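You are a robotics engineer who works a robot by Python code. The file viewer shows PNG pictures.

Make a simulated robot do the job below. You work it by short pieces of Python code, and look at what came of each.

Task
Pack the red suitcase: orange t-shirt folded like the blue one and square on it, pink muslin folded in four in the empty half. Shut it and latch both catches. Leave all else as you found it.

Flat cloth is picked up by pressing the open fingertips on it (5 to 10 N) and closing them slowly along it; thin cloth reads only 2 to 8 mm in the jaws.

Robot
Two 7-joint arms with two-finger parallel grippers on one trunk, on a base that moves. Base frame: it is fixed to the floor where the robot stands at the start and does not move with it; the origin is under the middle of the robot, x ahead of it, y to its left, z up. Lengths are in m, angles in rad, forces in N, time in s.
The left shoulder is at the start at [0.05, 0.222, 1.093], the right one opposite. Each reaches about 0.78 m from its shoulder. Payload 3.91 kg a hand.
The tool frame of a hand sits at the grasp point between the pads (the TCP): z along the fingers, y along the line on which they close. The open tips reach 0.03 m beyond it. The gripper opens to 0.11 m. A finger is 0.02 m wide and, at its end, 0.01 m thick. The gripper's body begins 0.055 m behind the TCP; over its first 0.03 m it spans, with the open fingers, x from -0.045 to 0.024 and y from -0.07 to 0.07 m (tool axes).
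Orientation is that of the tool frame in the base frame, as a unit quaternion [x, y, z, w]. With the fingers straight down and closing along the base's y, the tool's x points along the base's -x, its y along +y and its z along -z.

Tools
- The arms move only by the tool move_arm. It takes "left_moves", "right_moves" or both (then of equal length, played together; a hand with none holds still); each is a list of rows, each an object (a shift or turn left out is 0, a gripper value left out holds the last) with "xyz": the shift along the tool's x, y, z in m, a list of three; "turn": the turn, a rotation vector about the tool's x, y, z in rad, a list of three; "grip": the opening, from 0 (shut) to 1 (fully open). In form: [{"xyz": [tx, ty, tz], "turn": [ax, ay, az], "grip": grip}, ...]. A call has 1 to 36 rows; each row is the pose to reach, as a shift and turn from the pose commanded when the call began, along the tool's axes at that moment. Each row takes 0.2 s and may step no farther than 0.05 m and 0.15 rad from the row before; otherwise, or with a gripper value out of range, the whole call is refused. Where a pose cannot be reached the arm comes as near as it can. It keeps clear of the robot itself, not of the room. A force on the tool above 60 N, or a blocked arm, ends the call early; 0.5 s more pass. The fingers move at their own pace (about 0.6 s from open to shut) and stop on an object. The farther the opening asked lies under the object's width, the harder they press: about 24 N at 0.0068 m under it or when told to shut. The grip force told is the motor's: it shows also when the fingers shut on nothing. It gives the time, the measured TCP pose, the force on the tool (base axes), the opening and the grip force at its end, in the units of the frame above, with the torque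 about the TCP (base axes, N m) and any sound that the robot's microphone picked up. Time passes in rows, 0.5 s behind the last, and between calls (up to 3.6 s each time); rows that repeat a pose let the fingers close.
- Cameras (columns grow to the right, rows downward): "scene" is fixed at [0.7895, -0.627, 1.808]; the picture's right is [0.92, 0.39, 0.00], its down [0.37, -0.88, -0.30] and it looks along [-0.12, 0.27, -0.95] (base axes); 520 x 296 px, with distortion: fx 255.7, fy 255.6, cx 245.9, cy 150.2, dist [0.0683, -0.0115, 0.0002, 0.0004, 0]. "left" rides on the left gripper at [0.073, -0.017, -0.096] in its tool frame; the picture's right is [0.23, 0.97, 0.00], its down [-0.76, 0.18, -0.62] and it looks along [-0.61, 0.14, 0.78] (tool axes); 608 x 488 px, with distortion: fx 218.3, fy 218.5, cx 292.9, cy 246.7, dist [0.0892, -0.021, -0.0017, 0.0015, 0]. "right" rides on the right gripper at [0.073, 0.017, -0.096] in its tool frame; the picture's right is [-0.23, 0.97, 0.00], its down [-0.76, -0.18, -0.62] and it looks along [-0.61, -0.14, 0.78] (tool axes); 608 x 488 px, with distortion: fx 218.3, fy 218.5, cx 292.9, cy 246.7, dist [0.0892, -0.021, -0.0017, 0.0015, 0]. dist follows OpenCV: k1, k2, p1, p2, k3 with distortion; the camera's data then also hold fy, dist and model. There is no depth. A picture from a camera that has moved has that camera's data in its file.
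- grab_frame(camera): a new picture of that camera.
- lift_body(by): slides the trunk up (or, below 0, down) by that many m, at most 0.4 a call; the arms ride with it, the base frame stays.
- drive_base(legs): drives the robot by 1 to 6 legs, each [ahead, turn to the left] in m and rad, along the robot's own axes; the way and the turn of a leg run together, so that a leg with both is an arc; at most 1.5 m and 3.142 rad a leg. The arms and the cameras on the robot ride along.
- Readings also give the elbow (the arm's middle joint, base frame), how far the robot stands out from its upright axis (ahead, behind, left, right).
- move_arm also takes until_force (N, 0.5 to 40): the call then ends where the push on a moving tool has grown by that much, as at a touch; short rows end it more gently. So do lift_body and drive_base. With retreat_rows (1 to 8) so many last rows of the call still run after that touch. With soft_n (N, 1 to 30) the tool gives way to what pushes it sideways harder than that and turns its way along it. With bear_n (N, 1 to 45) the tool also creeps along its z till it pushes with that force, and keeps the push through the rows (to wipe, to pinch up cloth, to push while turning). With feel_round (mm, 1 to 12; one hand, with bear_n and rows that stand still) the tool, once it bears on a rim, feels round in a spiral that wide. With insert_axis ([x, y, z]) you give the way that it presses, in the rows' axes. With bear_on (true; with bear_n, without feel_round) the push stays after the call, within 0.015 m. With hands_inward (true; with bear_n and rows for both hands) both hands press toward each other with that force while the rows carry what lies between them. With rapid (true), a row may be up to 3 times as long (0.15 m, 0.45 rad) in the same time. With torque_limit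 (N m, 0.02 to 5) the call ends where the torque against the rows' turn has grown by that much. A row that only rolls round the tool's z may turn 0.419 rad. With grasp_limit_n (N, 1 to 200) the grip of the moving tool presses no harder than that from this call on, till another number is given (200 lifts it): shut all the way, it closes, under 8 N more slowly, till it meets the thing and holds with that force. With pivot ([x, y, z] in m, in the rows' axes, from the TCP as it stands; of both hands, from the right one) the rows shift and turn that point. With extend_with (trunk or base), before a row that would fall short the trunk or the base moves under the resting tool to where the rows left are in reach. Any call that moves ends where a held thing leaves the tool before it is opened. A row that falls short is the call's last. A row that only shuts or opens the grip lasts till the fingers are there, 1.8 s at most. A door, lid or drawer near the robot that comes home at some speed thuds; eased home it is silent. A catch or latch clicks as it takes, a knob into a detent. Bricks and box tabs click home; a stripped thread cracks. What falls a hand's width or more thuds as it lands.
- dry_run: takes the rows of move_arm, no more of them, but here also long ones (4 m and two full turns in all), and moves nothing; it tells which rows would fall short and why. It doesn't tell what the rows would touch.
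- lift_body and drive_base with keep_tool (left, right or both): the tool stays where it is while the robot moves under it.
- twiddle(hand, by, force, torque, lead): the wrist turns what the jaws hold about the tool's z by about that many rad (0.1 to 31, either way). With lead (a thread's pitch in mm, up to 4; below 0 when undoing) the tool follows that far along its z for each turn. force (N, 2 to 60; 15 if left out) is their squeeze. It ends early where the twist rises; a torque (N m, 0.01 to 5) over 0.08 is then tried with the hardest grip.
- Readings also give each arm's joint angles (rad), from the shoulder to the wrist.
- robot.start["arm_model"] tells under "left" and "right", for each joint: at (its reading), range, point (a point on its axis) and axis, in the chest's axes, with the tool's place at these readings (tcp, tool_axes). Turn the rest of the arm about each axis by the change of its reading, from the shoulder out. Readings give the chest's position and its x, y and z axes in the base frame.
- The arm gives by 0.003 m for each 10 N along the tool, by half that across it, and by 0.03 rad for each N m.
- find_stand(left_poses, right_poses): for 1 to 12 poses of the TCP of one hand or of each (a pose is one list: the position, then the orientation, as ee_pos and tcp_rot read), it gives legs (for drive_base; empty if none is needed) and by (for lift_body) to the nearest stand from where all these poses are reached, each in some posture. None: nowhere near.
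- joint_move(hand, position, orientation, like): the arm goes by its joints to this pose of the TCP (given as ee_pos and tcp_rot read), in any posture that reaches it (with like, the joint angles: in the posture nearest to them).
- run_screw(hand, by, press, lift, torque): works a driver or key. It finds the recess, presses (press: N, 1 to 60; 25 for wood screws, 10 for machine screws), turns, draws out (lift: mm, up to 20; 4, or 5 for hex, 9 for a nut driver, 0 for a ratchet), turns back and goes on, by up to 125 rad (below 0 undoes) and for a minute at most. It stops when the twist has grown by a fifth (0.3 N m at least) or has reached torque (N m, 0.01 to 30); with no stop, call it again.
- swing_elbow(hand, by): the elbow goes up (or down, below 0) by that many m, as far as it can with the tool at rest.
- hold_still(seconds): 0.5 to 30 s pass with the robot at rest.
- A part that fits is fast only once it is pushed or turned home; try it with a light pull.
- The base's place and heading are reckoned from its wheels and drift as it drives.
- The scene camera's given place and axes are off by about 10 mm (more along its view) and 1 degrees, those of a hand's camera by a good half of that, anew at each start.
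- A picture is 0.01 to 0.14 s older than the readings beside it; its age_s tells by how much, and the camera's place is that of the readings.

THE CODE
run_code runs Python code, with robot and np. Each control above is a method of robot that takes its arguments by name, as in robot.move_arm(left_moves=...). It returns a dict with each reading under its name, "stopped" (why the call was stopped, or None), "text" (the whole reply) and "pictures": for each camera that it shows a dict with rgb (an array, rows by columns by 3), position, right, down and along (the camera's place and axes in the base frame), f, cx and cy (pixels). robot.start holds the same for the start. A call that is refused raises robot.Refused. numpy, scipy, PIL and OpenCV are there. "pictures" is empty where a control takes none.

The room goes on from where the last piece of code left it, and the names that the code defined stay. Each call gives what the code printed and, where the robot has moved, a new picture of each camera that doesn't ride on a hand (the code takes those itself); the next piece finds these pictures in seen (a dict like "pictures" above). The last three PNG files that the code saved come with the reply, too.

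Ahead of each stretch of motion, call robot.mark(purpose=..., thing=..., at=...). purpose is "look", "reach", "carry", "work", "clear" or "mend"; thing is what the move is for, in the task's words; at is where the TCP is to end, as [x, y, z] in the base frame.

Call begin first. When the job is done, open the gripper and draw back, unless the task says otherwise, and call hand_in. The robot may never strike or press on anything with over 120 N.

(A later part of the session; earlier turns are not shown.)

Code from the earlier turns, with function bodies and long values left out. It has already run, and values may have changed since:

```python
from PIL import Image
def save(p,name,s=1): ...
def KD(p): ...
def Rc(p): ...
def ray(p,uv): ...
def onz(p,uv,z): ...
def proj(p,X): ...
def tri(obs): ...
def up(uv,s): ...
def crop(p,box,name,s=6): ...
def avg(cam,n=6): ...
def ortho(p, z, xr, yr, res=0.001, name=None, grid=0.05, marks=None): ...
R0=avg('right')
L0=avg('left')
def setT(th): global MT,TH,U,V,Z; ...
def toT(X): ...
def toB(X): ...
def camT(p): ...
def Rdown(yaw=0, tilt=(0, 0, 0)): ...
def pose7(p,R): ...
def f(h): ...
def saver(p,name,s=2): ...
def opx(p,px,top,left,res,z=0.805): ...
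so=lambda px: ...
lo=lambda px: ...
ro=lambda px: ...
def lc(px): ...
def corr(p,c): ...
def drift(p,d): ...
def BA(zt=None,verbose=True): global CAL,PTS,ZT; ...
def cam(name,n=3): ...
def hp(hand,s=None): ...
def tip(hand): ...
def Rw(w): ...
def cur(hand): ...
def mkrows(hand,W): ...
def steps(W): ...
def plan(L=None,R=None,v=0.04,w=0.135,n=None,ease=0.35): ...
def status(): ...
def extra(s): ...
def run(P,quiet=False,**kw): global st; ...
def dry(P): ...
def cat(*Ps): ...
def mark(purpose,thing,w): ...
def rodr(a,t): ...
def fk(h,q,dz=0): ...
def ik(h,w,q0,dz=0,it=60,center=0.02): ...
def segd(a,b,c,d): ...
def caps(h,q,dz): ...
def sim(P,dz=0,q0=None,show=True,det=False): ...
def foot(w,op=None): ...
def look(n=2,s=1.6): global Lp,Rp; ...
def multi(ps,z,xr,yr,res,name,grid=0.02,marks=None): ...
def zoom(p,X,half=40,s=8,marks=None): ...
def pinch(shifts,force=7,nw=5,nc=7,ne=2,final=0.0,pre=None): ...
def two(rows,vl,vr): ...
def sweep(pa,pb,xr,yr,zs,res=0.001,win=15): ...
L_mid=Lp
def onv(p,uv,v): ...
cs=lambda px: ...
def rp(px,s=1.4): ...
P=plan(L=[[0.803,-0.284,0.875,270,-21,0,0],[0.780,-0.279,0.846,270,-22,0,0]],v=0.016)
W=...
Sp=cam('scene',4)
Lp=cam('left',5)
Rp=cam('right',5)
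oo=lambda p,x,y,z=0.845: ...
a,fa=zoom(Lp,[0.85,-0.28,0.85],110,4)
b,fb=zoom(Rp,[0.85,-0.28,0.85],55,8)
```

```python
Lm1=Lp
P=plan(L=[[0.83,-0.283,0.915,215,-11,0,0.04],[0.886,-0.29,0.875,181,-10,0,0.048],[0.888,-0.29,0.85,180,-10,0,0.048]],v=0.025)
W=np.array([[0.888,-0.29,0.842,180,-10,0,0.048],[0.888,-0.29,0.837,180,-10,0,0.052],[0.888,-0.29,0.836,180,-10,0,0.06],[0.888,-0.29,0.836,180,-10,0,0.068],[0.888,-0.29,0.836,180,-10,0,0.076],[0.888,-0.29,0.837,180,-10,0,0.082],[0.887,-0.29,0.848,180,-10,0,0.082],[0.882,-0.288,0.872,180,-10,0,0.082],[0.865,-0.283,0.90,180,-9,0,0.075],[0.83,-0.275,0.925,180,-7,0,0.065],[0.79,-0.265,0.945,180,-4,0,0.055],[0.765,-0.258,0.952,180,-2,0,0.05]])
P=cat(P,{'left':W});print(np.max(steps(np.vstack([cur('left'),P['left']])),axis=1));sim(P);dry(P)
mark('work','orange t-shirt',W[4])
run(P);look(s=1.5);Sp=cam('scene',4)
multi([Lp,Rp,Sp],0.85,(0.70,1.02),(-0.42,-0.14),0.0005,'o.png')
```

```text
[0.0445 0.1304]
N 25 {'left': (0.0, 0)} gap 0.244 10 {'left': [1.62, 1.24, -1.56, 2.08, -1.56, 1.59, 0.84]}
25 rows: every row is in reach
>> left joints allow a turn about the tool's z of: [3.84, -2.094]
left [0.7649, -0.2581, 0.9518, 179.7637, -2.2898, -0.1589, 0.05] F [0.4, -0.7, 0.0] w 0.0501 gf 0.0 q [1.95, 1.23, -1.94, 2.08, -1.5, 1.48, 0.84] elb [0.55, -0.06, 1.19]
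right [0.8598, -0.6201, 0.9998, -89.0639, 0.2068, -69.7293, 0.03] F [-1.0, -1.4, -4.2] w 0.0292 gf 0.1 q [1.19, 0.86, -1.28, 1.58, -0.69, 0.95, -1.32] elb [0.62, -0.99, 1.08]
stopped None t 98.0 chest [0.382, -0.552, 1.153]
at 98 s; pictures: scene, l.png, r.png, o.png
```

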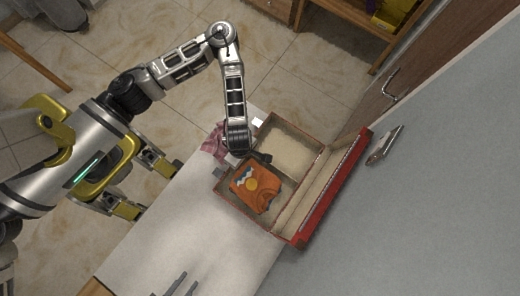

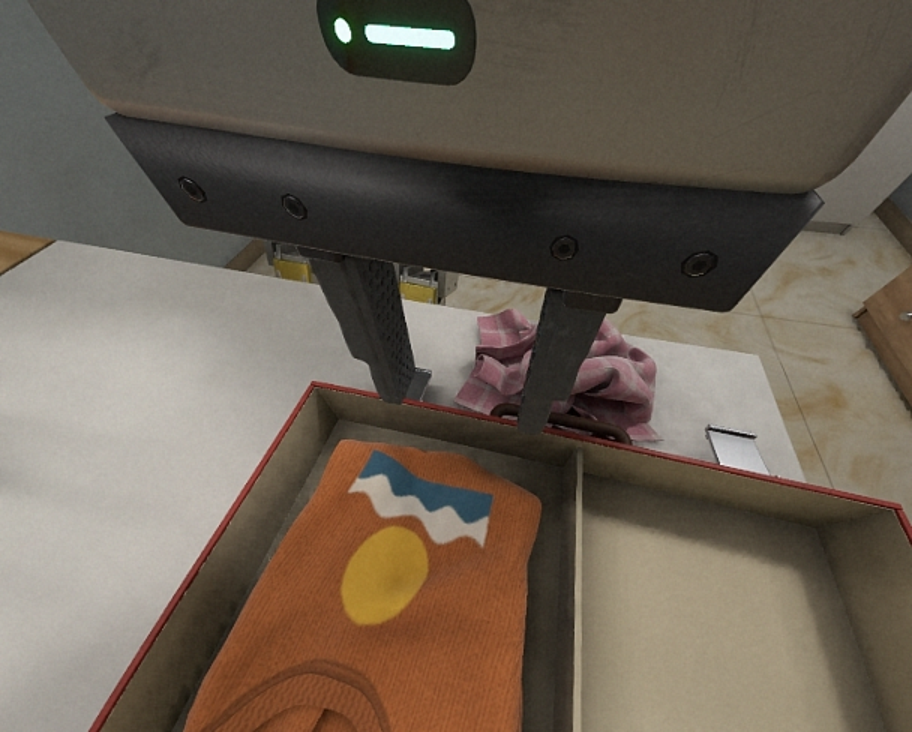

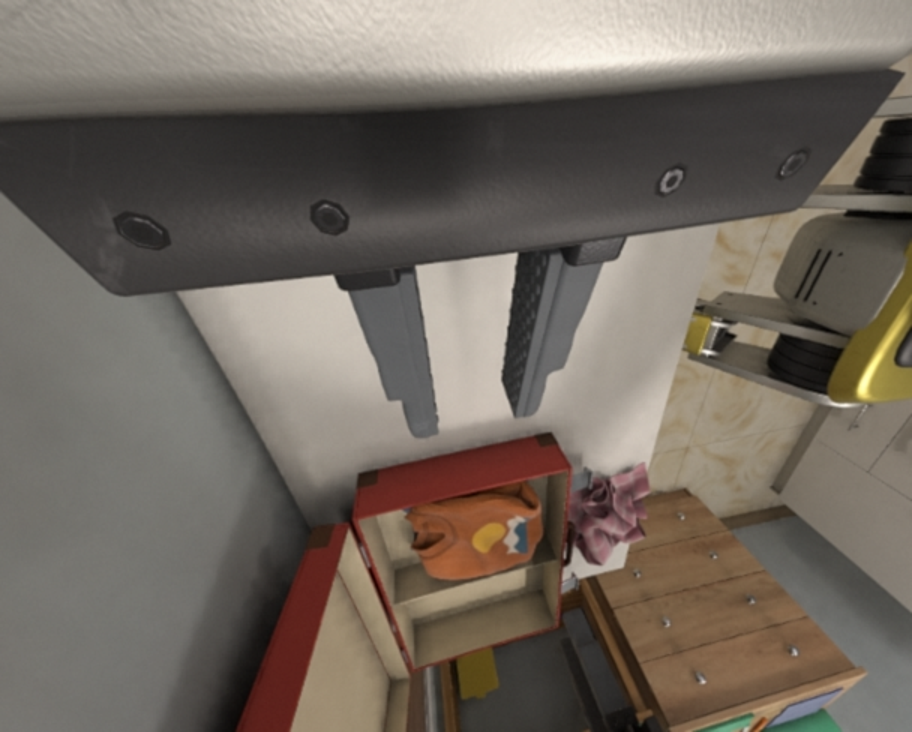

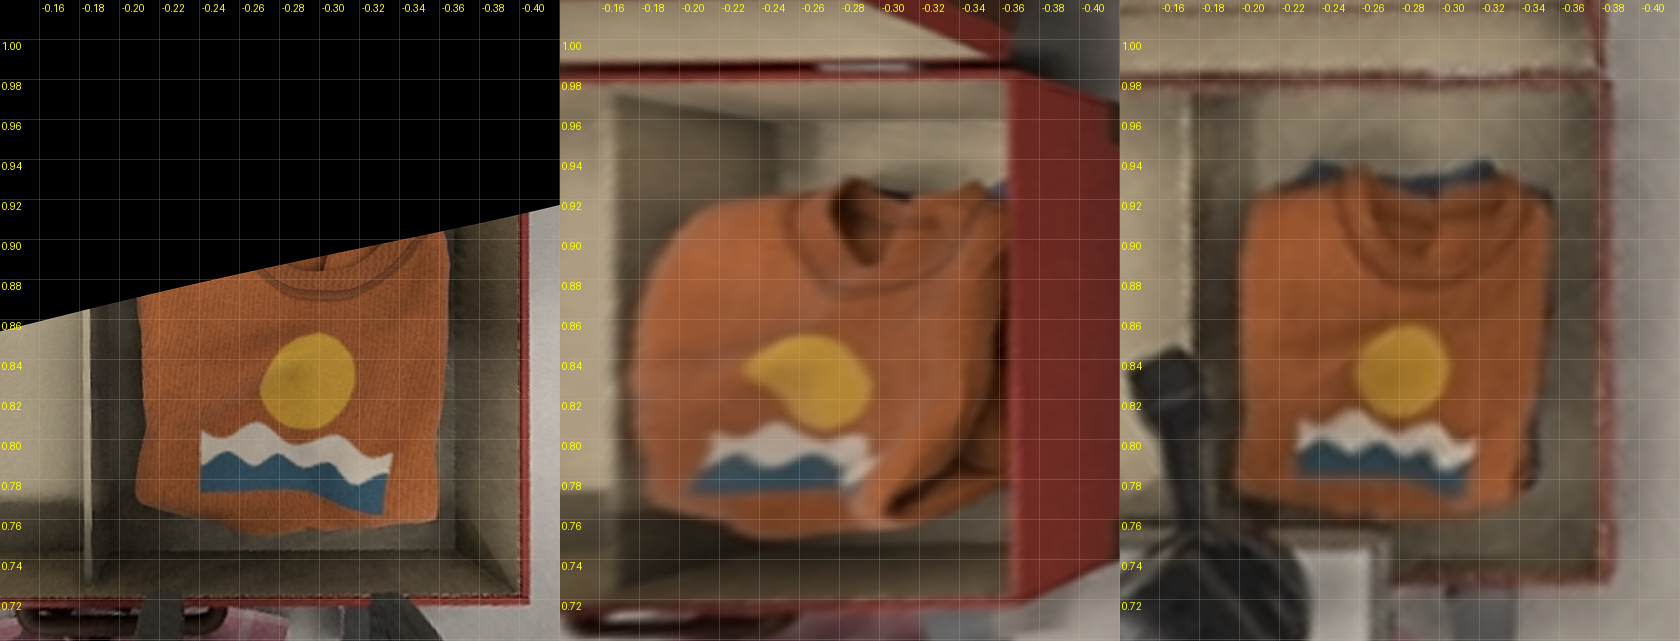

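```python
Lm2=cam('left',5);Rm=cam('right',5)
multi([L_mid,Lm1,Lm2],0.81,(0.53,0.75),(-0.35,-0.07),0.0005,'o.png')
a,fa=zoom(L_mid,[0.63,-0.2,0.81],80,5);b,fb=zoom(Lm2,[0.63,-0.2,0.81],80,5)
Image.fromarray(np.hstack([a[::-1,::-1],b[::-1,::-1]])).save('z.png')
im=Image.fromarray(L0['rgb']).crop((0,130,170,280)).resize((170*5,150*5),Image.BICUBIC)
im2=Image.fromarray(Lm1['rgb'][::-1,::-1]).crop((400,300,608,488)).resize((830,750),Image.BICUBIC)
Image.fromarray(np.hstack([im,im2])).save('z2.png')
```

```text
at 98 s; pictures: o.png, z.png, z2.png
```

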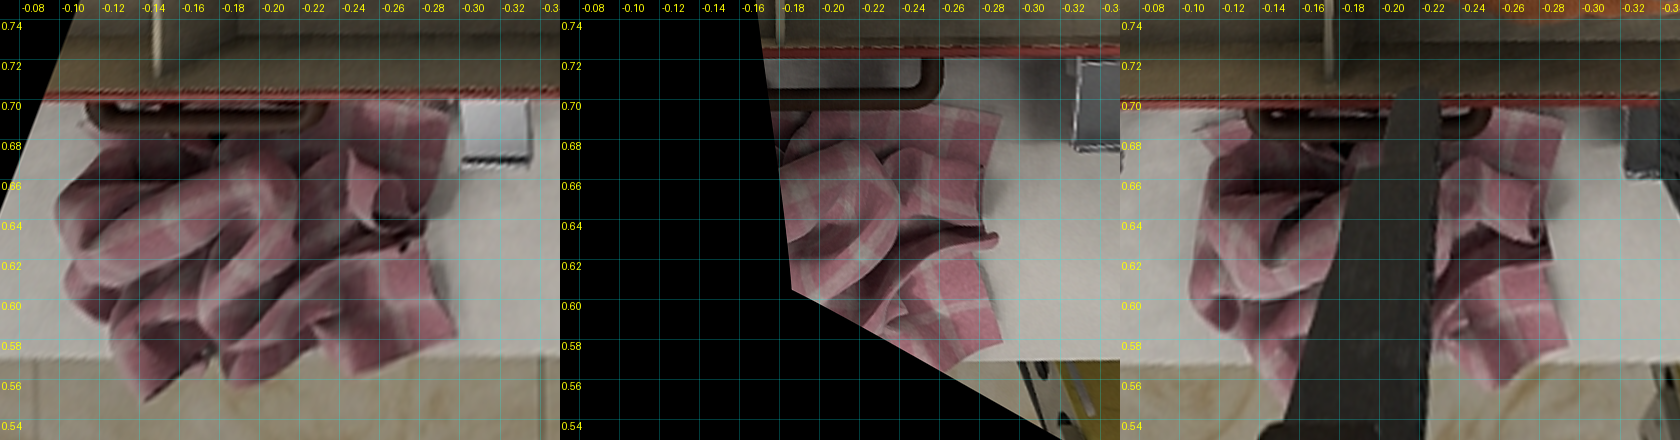

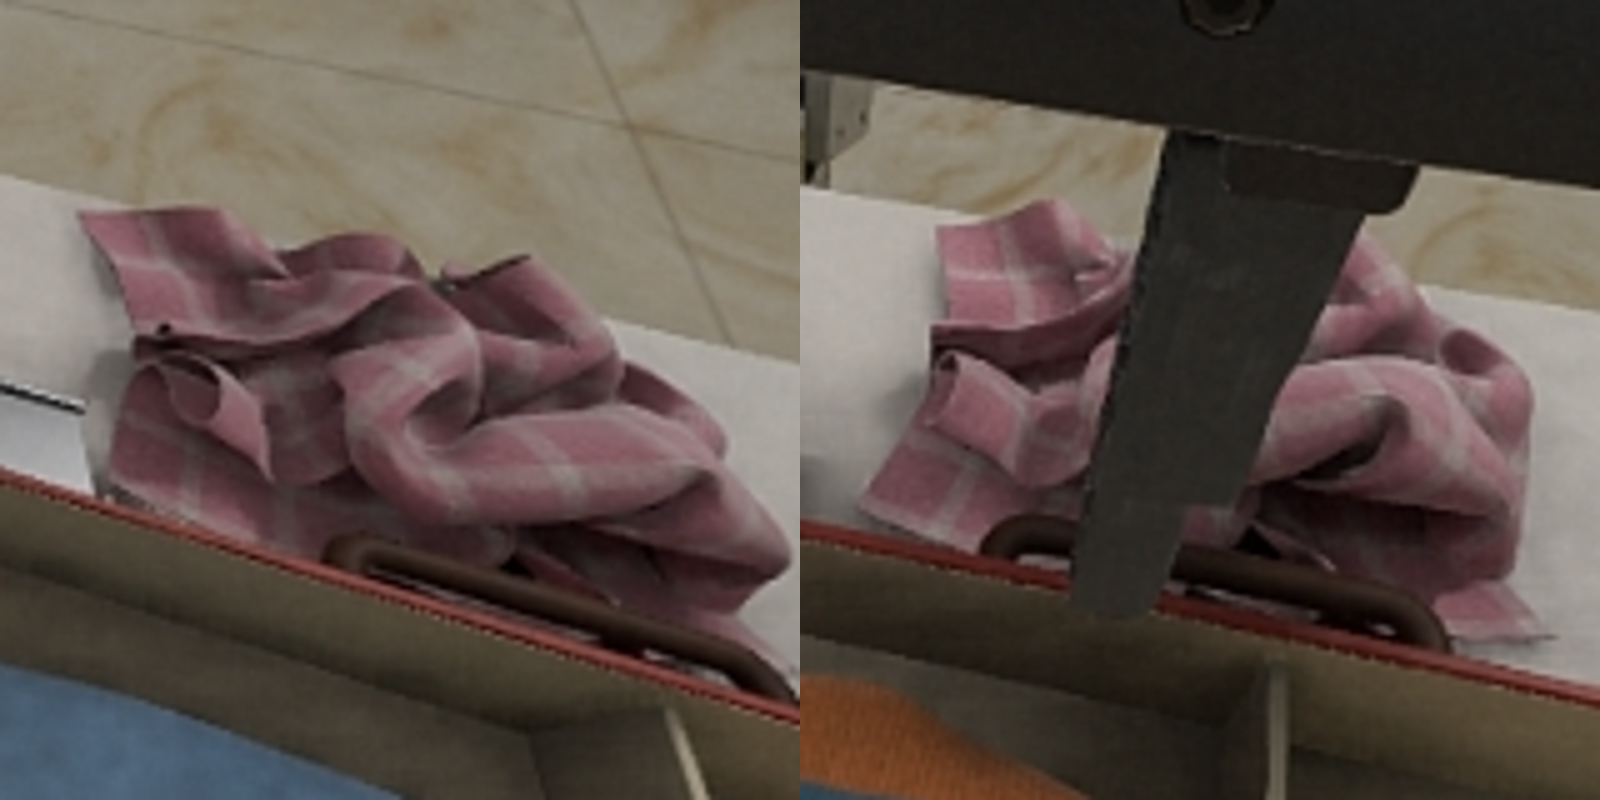

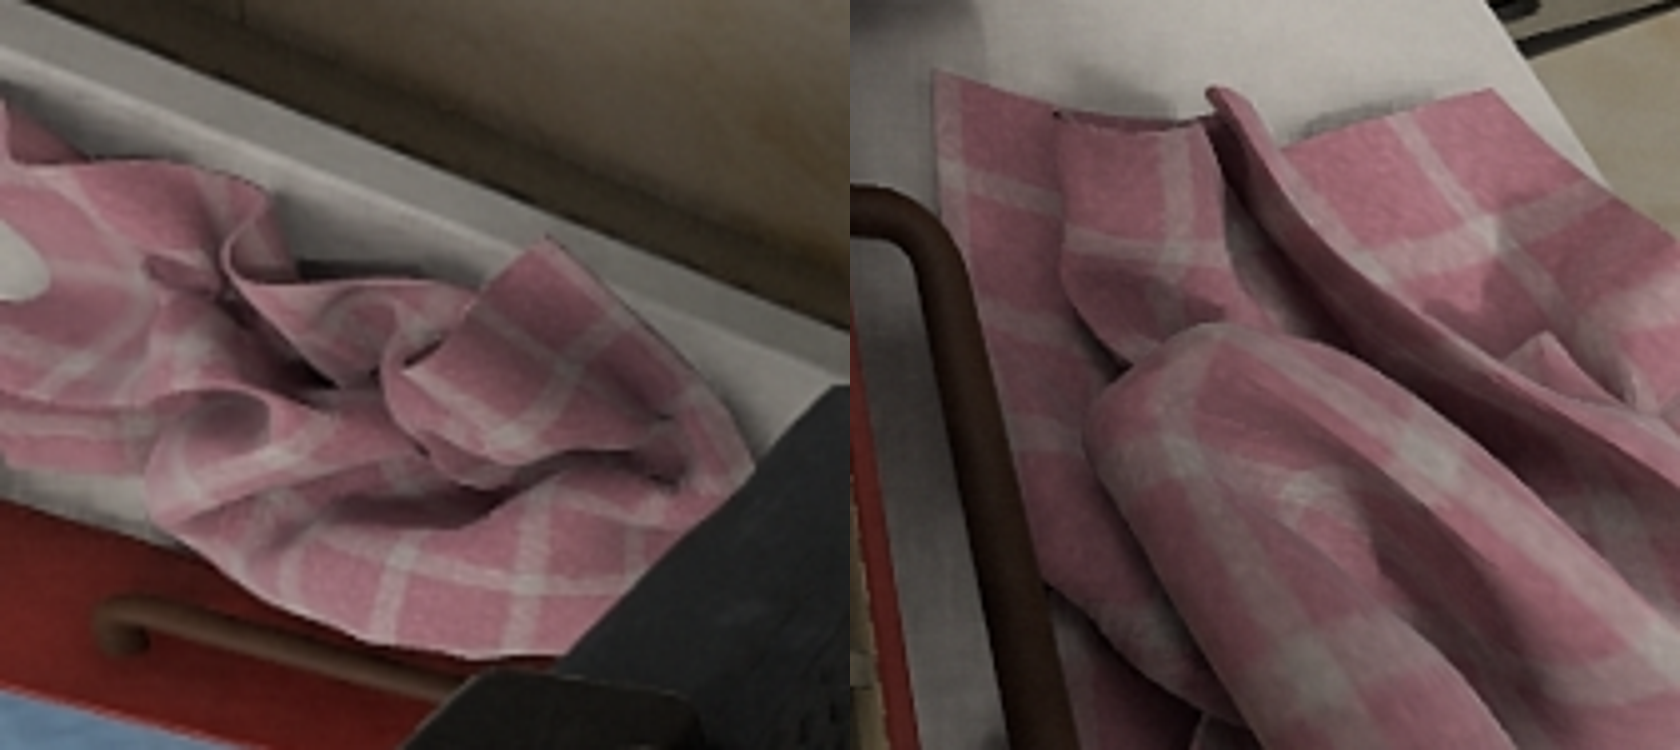

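```python
fl=lambda f,px:f((799-px[0],799-px[1]))
L0d=camT(drift(corr(L0,CAL['left']),[-0.0007,0.0046,-0.0152]));R0d=camT(drift(corr(R0,CAL['right']),[-0.0007,0.0046,-0.0152]))
z0=lambda px:np.array([0,130])+(np.array(px,float)+.5)/5-.5
print('C3',tri([(L_mid,fl(fa,(530,257))),(L0d,z0((550,237))),(R0d,up((738,573),2))]))
print('C2',tri([(L_mid,fl(fa,(78,212))),(Lm2,fl(fb,(135,227))),(R0d,up((587,586),2))]))
print('C2 peak',tri([(L_mid,fl(fa,(220,208))),(Lm2,fl(fb,(255,200)))]))
print('C1',tri([(L_mid,fl(fa,(108,482))),(Lm2,fl(fb,(58,510)))]))
Le=[0.585,-0.125,0.885,90,0,25,0.04];Re=[0.60,-0.325,0.86,-90,0,-42,0.04]
P=plan(L=[[0.68,-0.17,0.945,135,0,12,0.045],Le],R=[[0.72,-0.48,0.93,-90,0,-55,0.04],Re])
sim(P,det=False);dry(P)
P2=plan(L=[[0.68,-0.17,0.945,135,0,12,0.045],Le,[0.575,-0.16,0.825,90,0,25,0.04]],R=[[0.72,-0.48,0.93,-90,0,-55,0.04],Re,[0.592,-0.28,0.806,-90,0,-35,0.04]])
sim(P2);dry(P2)
```

```text
C3 (array([ 0.5515, -0.151 ,  0.8094]), [array([5.8, 0.7]), array([-0.2,  1.9]), array([3.8, 1. ])])
C2 (array([ 0.5743, -0.2928,  0.8036]), [array([-1.2,  0.6]), array([-1.2, -1.3]), array([-2.2, -0.1])])
C2 peak (array([ 0.5746, -0.2552,  0.8264]), [array([-0.4,  0.7]), array([ 0.3, -0.9])])
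C1 (array([ 0.6898, -0.2924,  0.8053]), [array([-0.1,  0.8]), array([ 0.2, -1. ])])
N 14 {'left': (0.0, 4), 'right': (0.0, 13)} gap 0.138 13 {'left': [1.45, 2.08, -1.75, 2.04, -1.2, 1.33, -1.72], 'right': [1.11, -0.04, -1.71, 1.91, -2.37, 0.95, 0.49]}
14 rows: every row is in reach
N 16 {'left': (0.0, 15), 'right': (0.0, 11)} gap 0.073 15 {'left': [1.34, 2.02, -1.91, 2.1, -1.27, 1.04, -1.69], 'right': [1.04, -0.26, -1.78, 1.6, -2.32, 0.97, 0.42]}
16 rows: every row is in reach
at 98 s; pictures: scene
```

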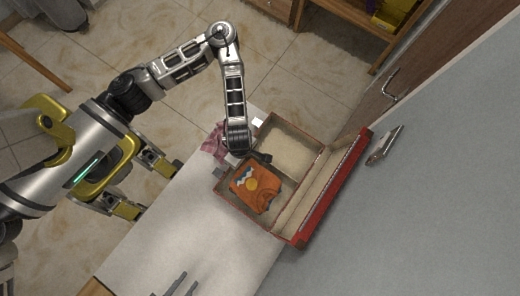

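```python
mark('reach','pink muslin',Le)
run(P);look(n=4,s=1.7)
multi([Lp,Rp],0.81,(0.51,0.73),(-0.34,-0.08),0.00033,'o.png')
```

```text
>> left joints allow a turn about the tool's z of: [1.396, -4.712]
>> right joints allow a turn about the tool's z of: [2.618, -4.712]
left [0.5837, -0.1258, 0.8856, 90.4319, 0.2557, 24.8011, 0.04] F [0.7, -0.3, -0.3] w 0.0412 gf 0.0 q [1.98, 2.17, -2.01, 2.04, -1.38, 1.62, -1.62] elb [0.3, -0.07, 1.08]
right [0.6007, -0.3236, 0.8617, -90.1237, 0.1126, -42.3981, 0.04] F [-1.7, -2.4, -1.9] w 0.04 gf 0.1 q [1.23, -0.07, -1.79, 1.91, -2.35, 0.86, 0.61] elb [0.71, -0.74, 1.05]
stopped None t 101.2 chest [0.382, -0.552, 1.154]
at 101 s; pictures: scene, l.png, r.png, o.png
```

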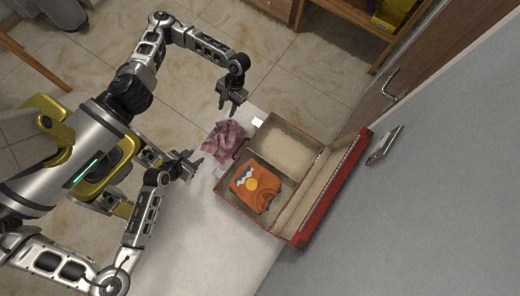

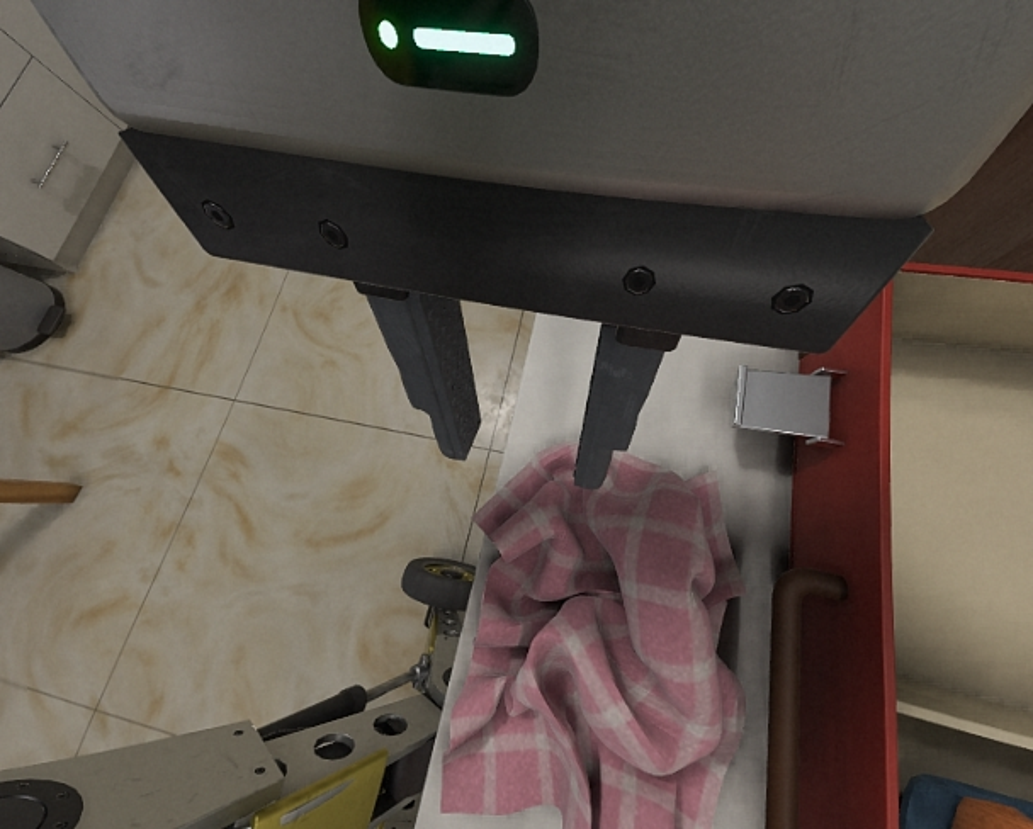

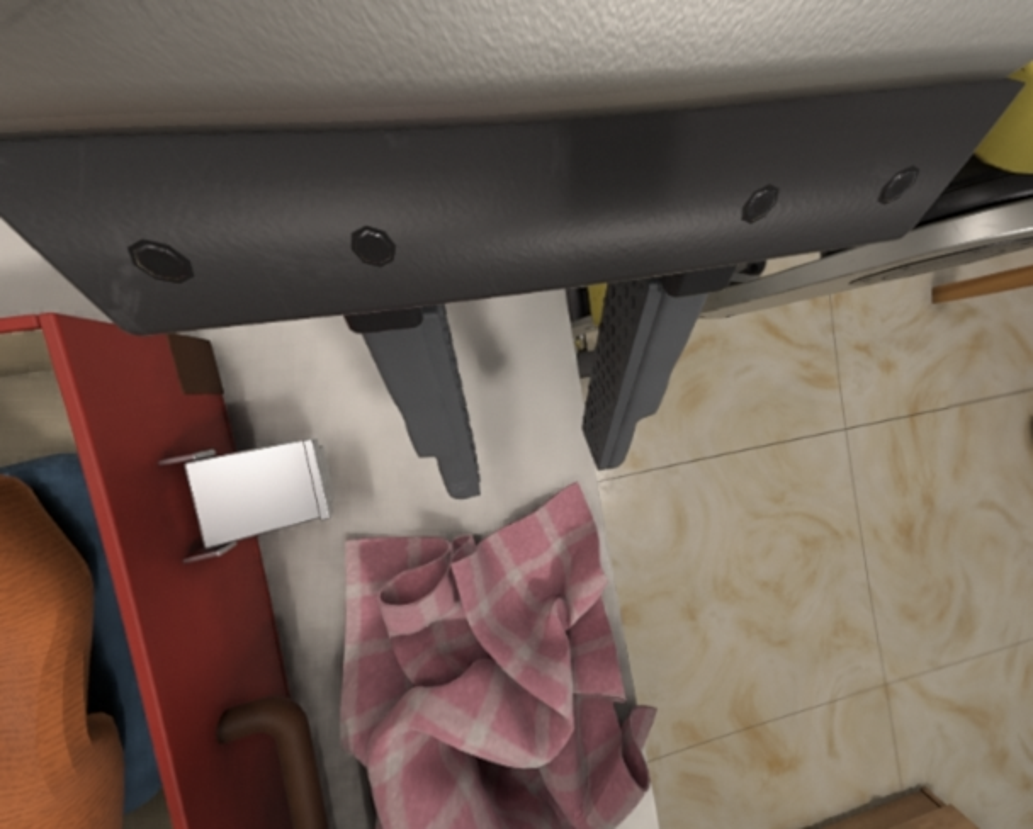

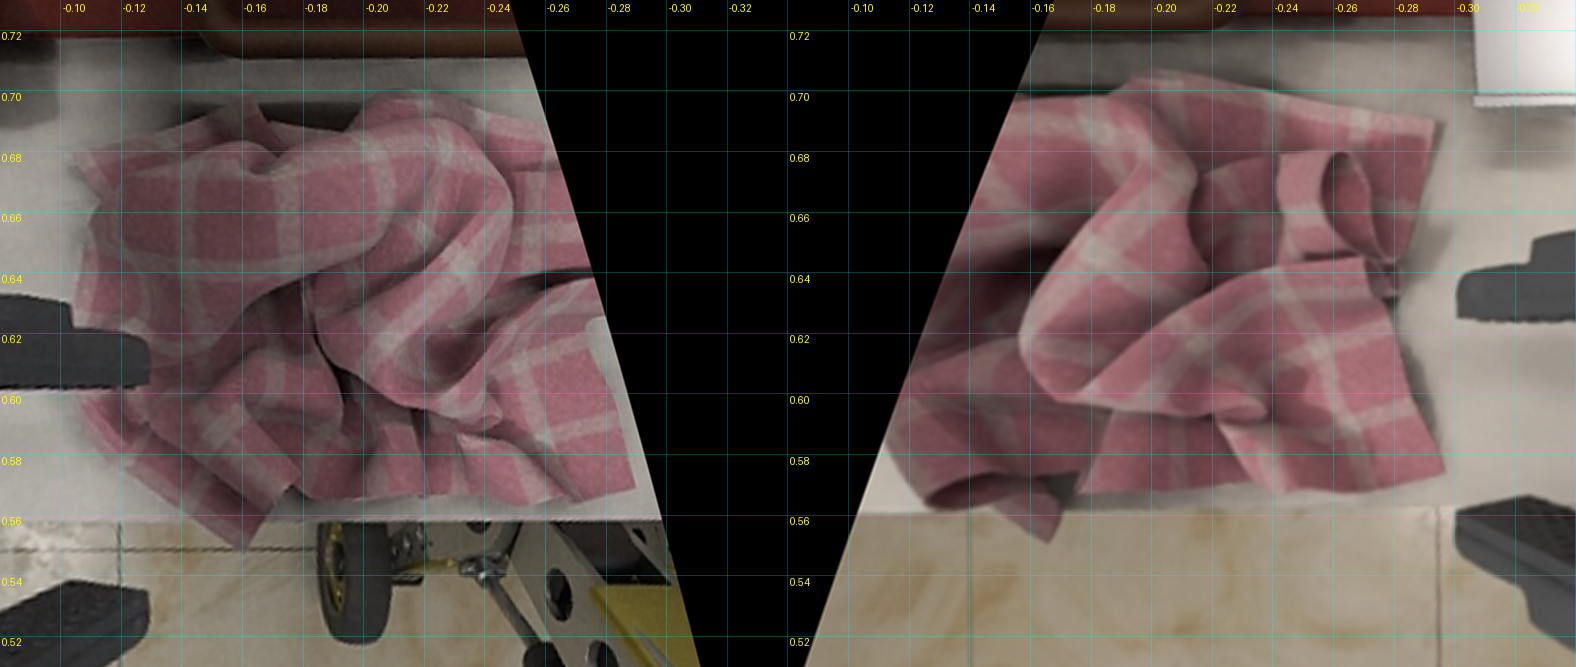

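```python
Lp=cam('left',8);Rp=cam('right',8)
a,fa=zoom(Lp,[0.578,-0.15,0.815],50,8);b,fb=zoom(Rp,[0.578,-0.15,0.815],50,8)
Image.fromarray(np.hstack([a,b[::-1,::-1]])).save('z.png');print(Lp['position'],Rp['position'])
```

```text
[ 0.6047 -0.1402  1.0353] [ 0.619  -0.3549  1.0005]
at 101 s; pictures: z.png
```

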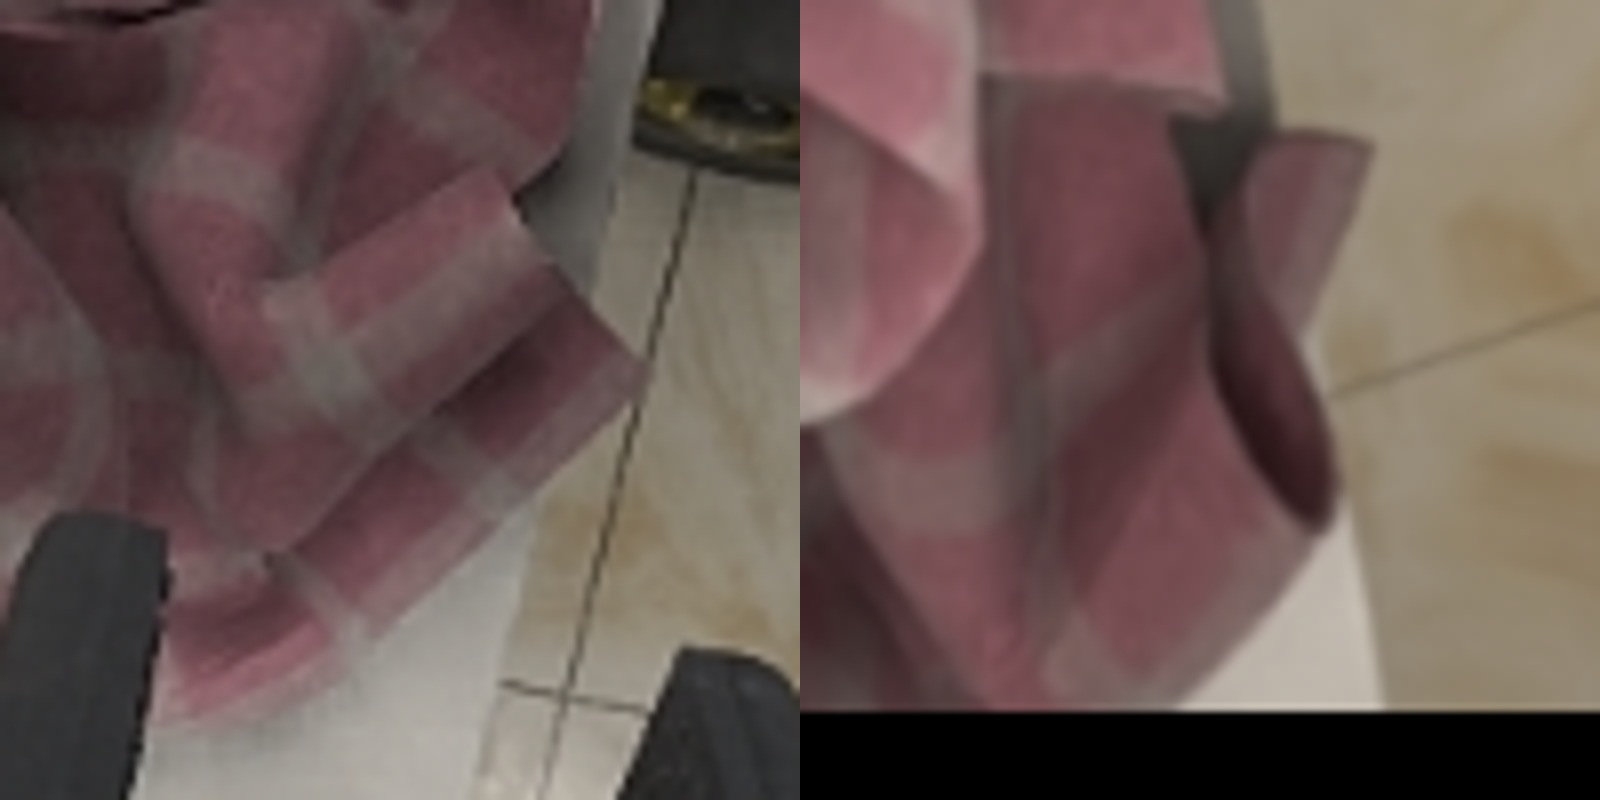

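```python
Lf=[0.5675,-0.154,0.816,138,-7.4,6.7,0.034];Rf=[0.588,-0.281,0.817,-74,7.8,-27,0.034]
P=plan(L=[[0.566,-0.147,0.85,128,-7,10,0.034],Lf],R=[[0.592,-0.297,0.838,-78,6,-31,0.034],Rf],v=0.02)
sim(P);dry(P)
mark('reach','pink muslin',Lf)
run(P);look(n=4,s=1.5)
multi([Lp,Rp],0.804,(0.52,0.66),(-0.32,-0.10),0.00028,'o.png',marks=foot(cur('left'))+foot(cur('right')))
```

```text
N 8 {'left': (0.0, 7), 'right': (0.0, 0)} gap 0.036 7 {'left': [1.38, 2.14, -2.01, 2.37, -1.86, 0.93, -0.47], 'right': [1.18, -0.34, -1.78, 1.48, -1.94, 0.98, 0.02]}
8 rows: every row is in reach
>> left joints allow a turn about the tool's z of: [2.443, -3.665]
>> right joints allow a turn about the tool's z of: [3.316, -3.142]
left [0.5674, -0.1553, 0.8167, 137.9918, -7.7883, 6.6799, 0.034] F [0.8, -1.6, -0.8] w 0.0352 gf 0.1 q [1.79, 2.29, -2.21, 2.37, -1.92, 1.21, -0.57] elb [0.26, -0.09, 1.1]
right [0.5881, -0.2813, 0.8167, -73.9287, 7.4542, -26.8977, 0.034] F [-2.4, -0.8, -0.8] w 0.034 gf 0.1 q [1.31, -0.37, -1.87, 1.48, -1.85, 0.87, 0.08] elb [0.69, -0.65, 1.08]
stopped None t 103.3 chest [0.382, -0.552, 1.154]
at 103 s; pictures: scene, l.png, r.png, o.png
```

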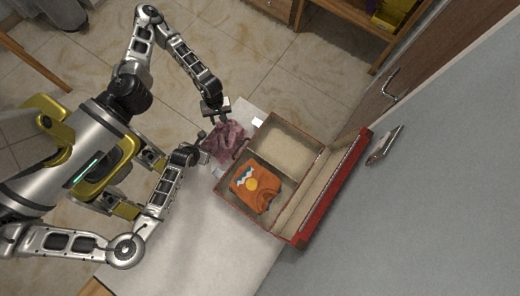

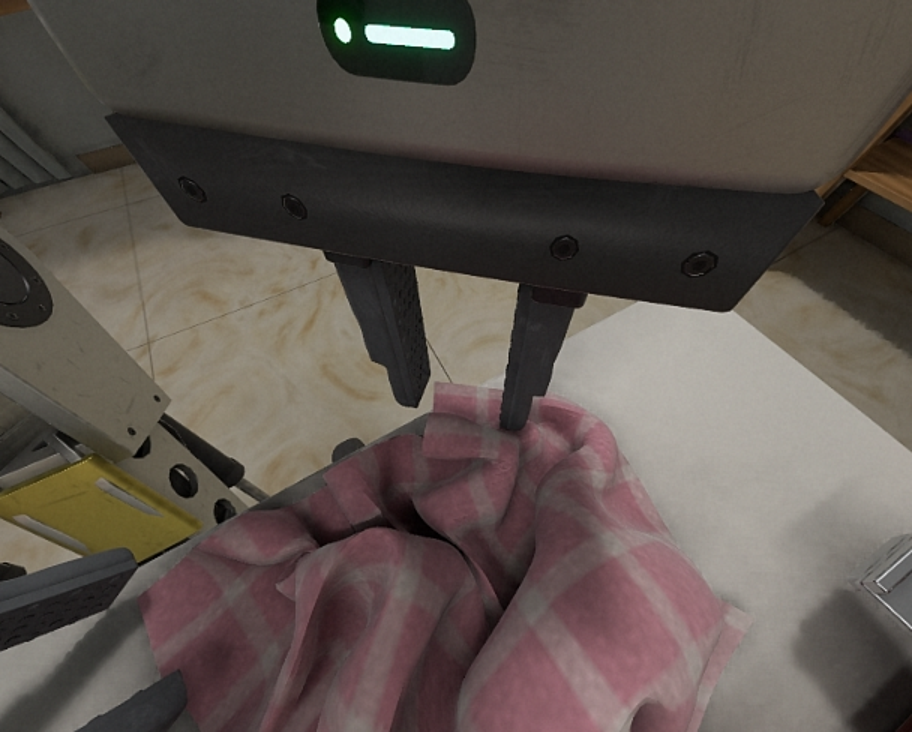

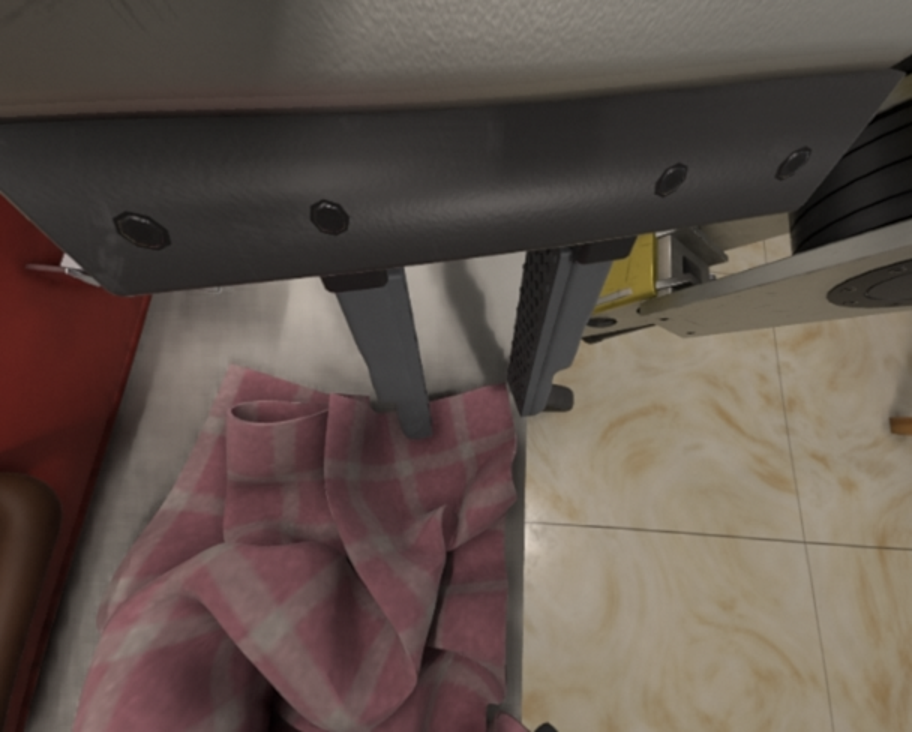

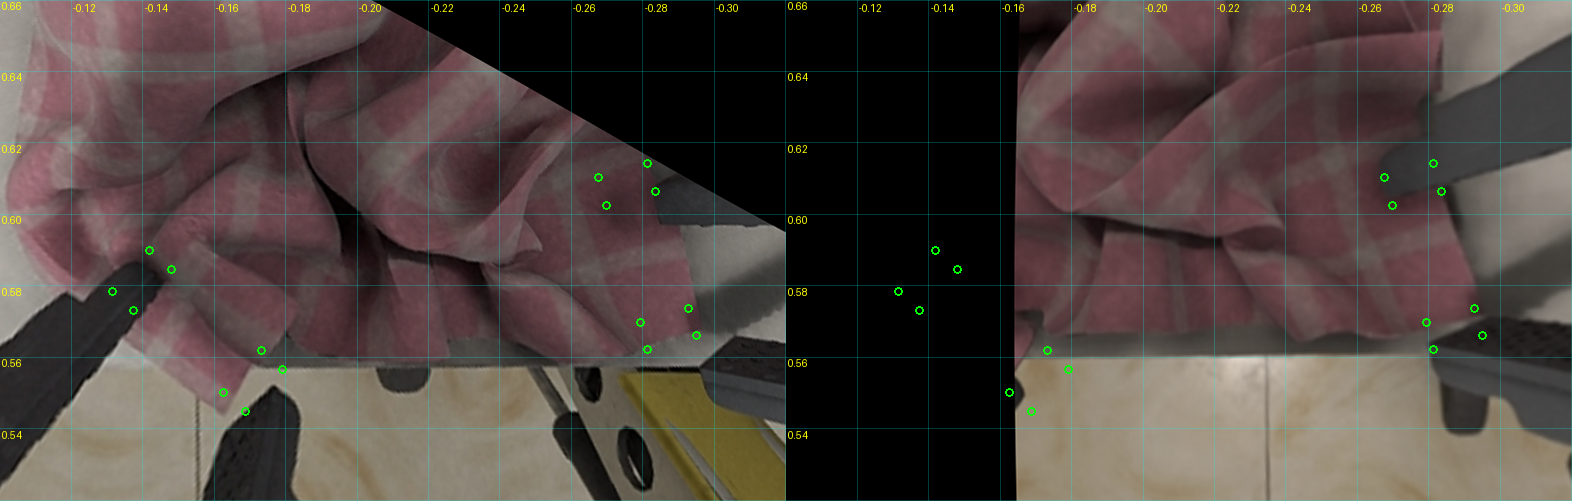

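```python
o=np.array([-0.743,0.669]);c=np.array([0.5695,-0.153])
WL=np.array([[*(c+o*d),z,138,-11,10,0.034] for d,z in((0.006,0.822),(0.016,0.818),(0.019,0.811),(0.012,0.8095),(0.005,0.8095))])
WR=np.array([[0.5881+0.001*i,-0.2813+0.0005*i,0.8167-0.001*i,-74,7.8,-27,0.034] for i in range(1,6)])
mark('reach','pink muslin',WL[-1])
run({'left':WL,'right':WR},quiet=True)
wl,wr=cur('left'),cur('right');WL=[];WR=[]
for i in range(15):
    f=np.clip((i-4)/8,0,1);a=wl.copy();b=wr.copy();a[0]+=0.022*f;b[:2]+=np.array([0.96,0.28])*0.012*f;b[6]=0.034*(1-f);WL.append(a);WR.append(b)
mark('work','pink muslin',WR[-1])
run({'left':np.array(WL),'right':np.array(WR)},bear_n=6);look(s=1.5)
```

```text
>> left joints allow a turn about the tool's z of: [2.443, -3.665]
>> right joints allow a turn about the tool's z of: [3.316, -2.967]
>> left joints allow a turn about the tool's z of: [2.443, -3.665]
>> right joints allow a turn about the tool's z of: [3.142, -2.967]
left [0.589, -0.1503, 0.8038, 138.1355, -10.5693, 9.8535, 0.034] F [-1.8, -1.2, 3.8] w 0.0345 gf 0.1 q [1.68, 2.17, -2.2, 2.28, -1.83, 1.01, -0.59] elb [0.28, -0.08, 1.12]
right [0.6021, -0.2701, 0.8062, -74.0928, 8.0036, -27.5251, 0.0] F [-4.5, -2.1, 6.1] w 0.0025 gf 7.2 q [1.27, -0.39, -1.87, 1.38, -1.8, 0.85, -0.02] elb [0.69, -0.65, 1.07]
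stopped None t 107.9 chest [0.382, -0.553, 1.152]
at 108 s; pictures: scene, l.png, r.png
```

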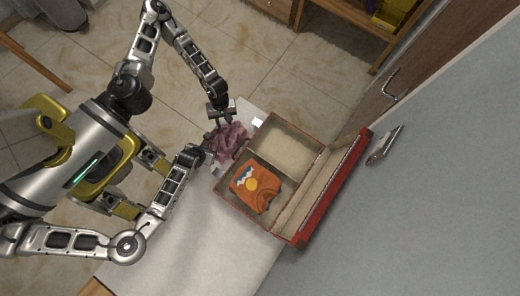

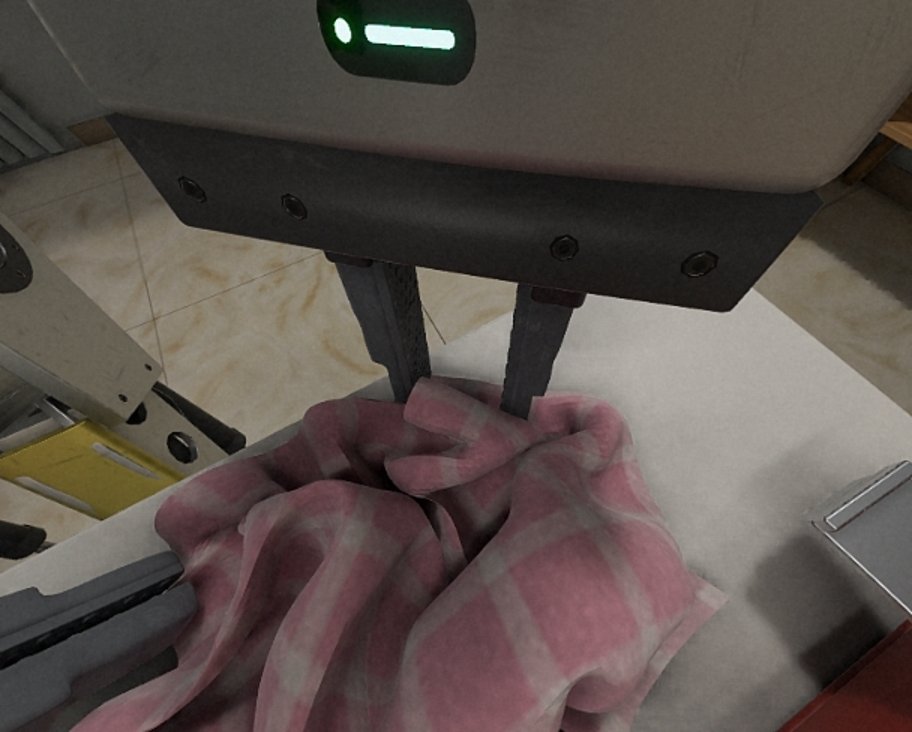

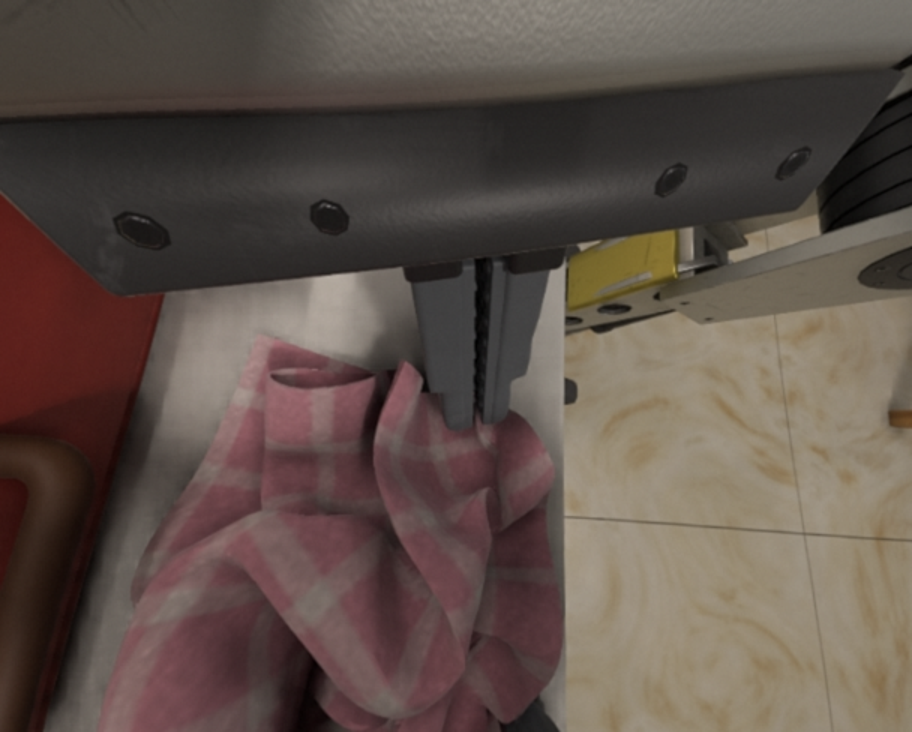

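```python
P=plan(R=[[0.601,-0.30,0.828,-82,4,-28,0],[0.595,-0.365,0.835,-90,0,-28,0]],v=0.02)
mark('work','pink muslin',P['right'][-1])
run(P);look(n=3,s=1.5)
multi([Lp,Rp],0.812,(0.52,0.72),(-0.40,-0.10),0.00038,'o.png')
```

```text
>> right joints allow a turn about the tool's z of: [2.967, -4.014]
left [0.5894, -0.1501, 0.8038, 138.1355, -10.5693, 9.8535, 0.034] F [-1.7, -1.6, 4.1] w 0.0345 gf 0.1 q [1.68, 2.17, -2.2, 2.28, -1.83, 1.01, -0.59] elb [0.28, -0.08, 1.12]
right [0.5969, -0.3651, 0.8319, -90.0706, -0.1017, -27.7042, 0.0] F [-2.3, 0.8, -2.3] w 0.0025 gf 7.5 q [1.36, -0.12, -1.87, 1.91, -2.14, 0.97, 0.62] elb [0.72, -0.72, 1.09]
stopped None t 109.6 chest [0.382, -0.553, 1.152]
at 110 s; pictures: scene, l.png, r.png, o.png
```

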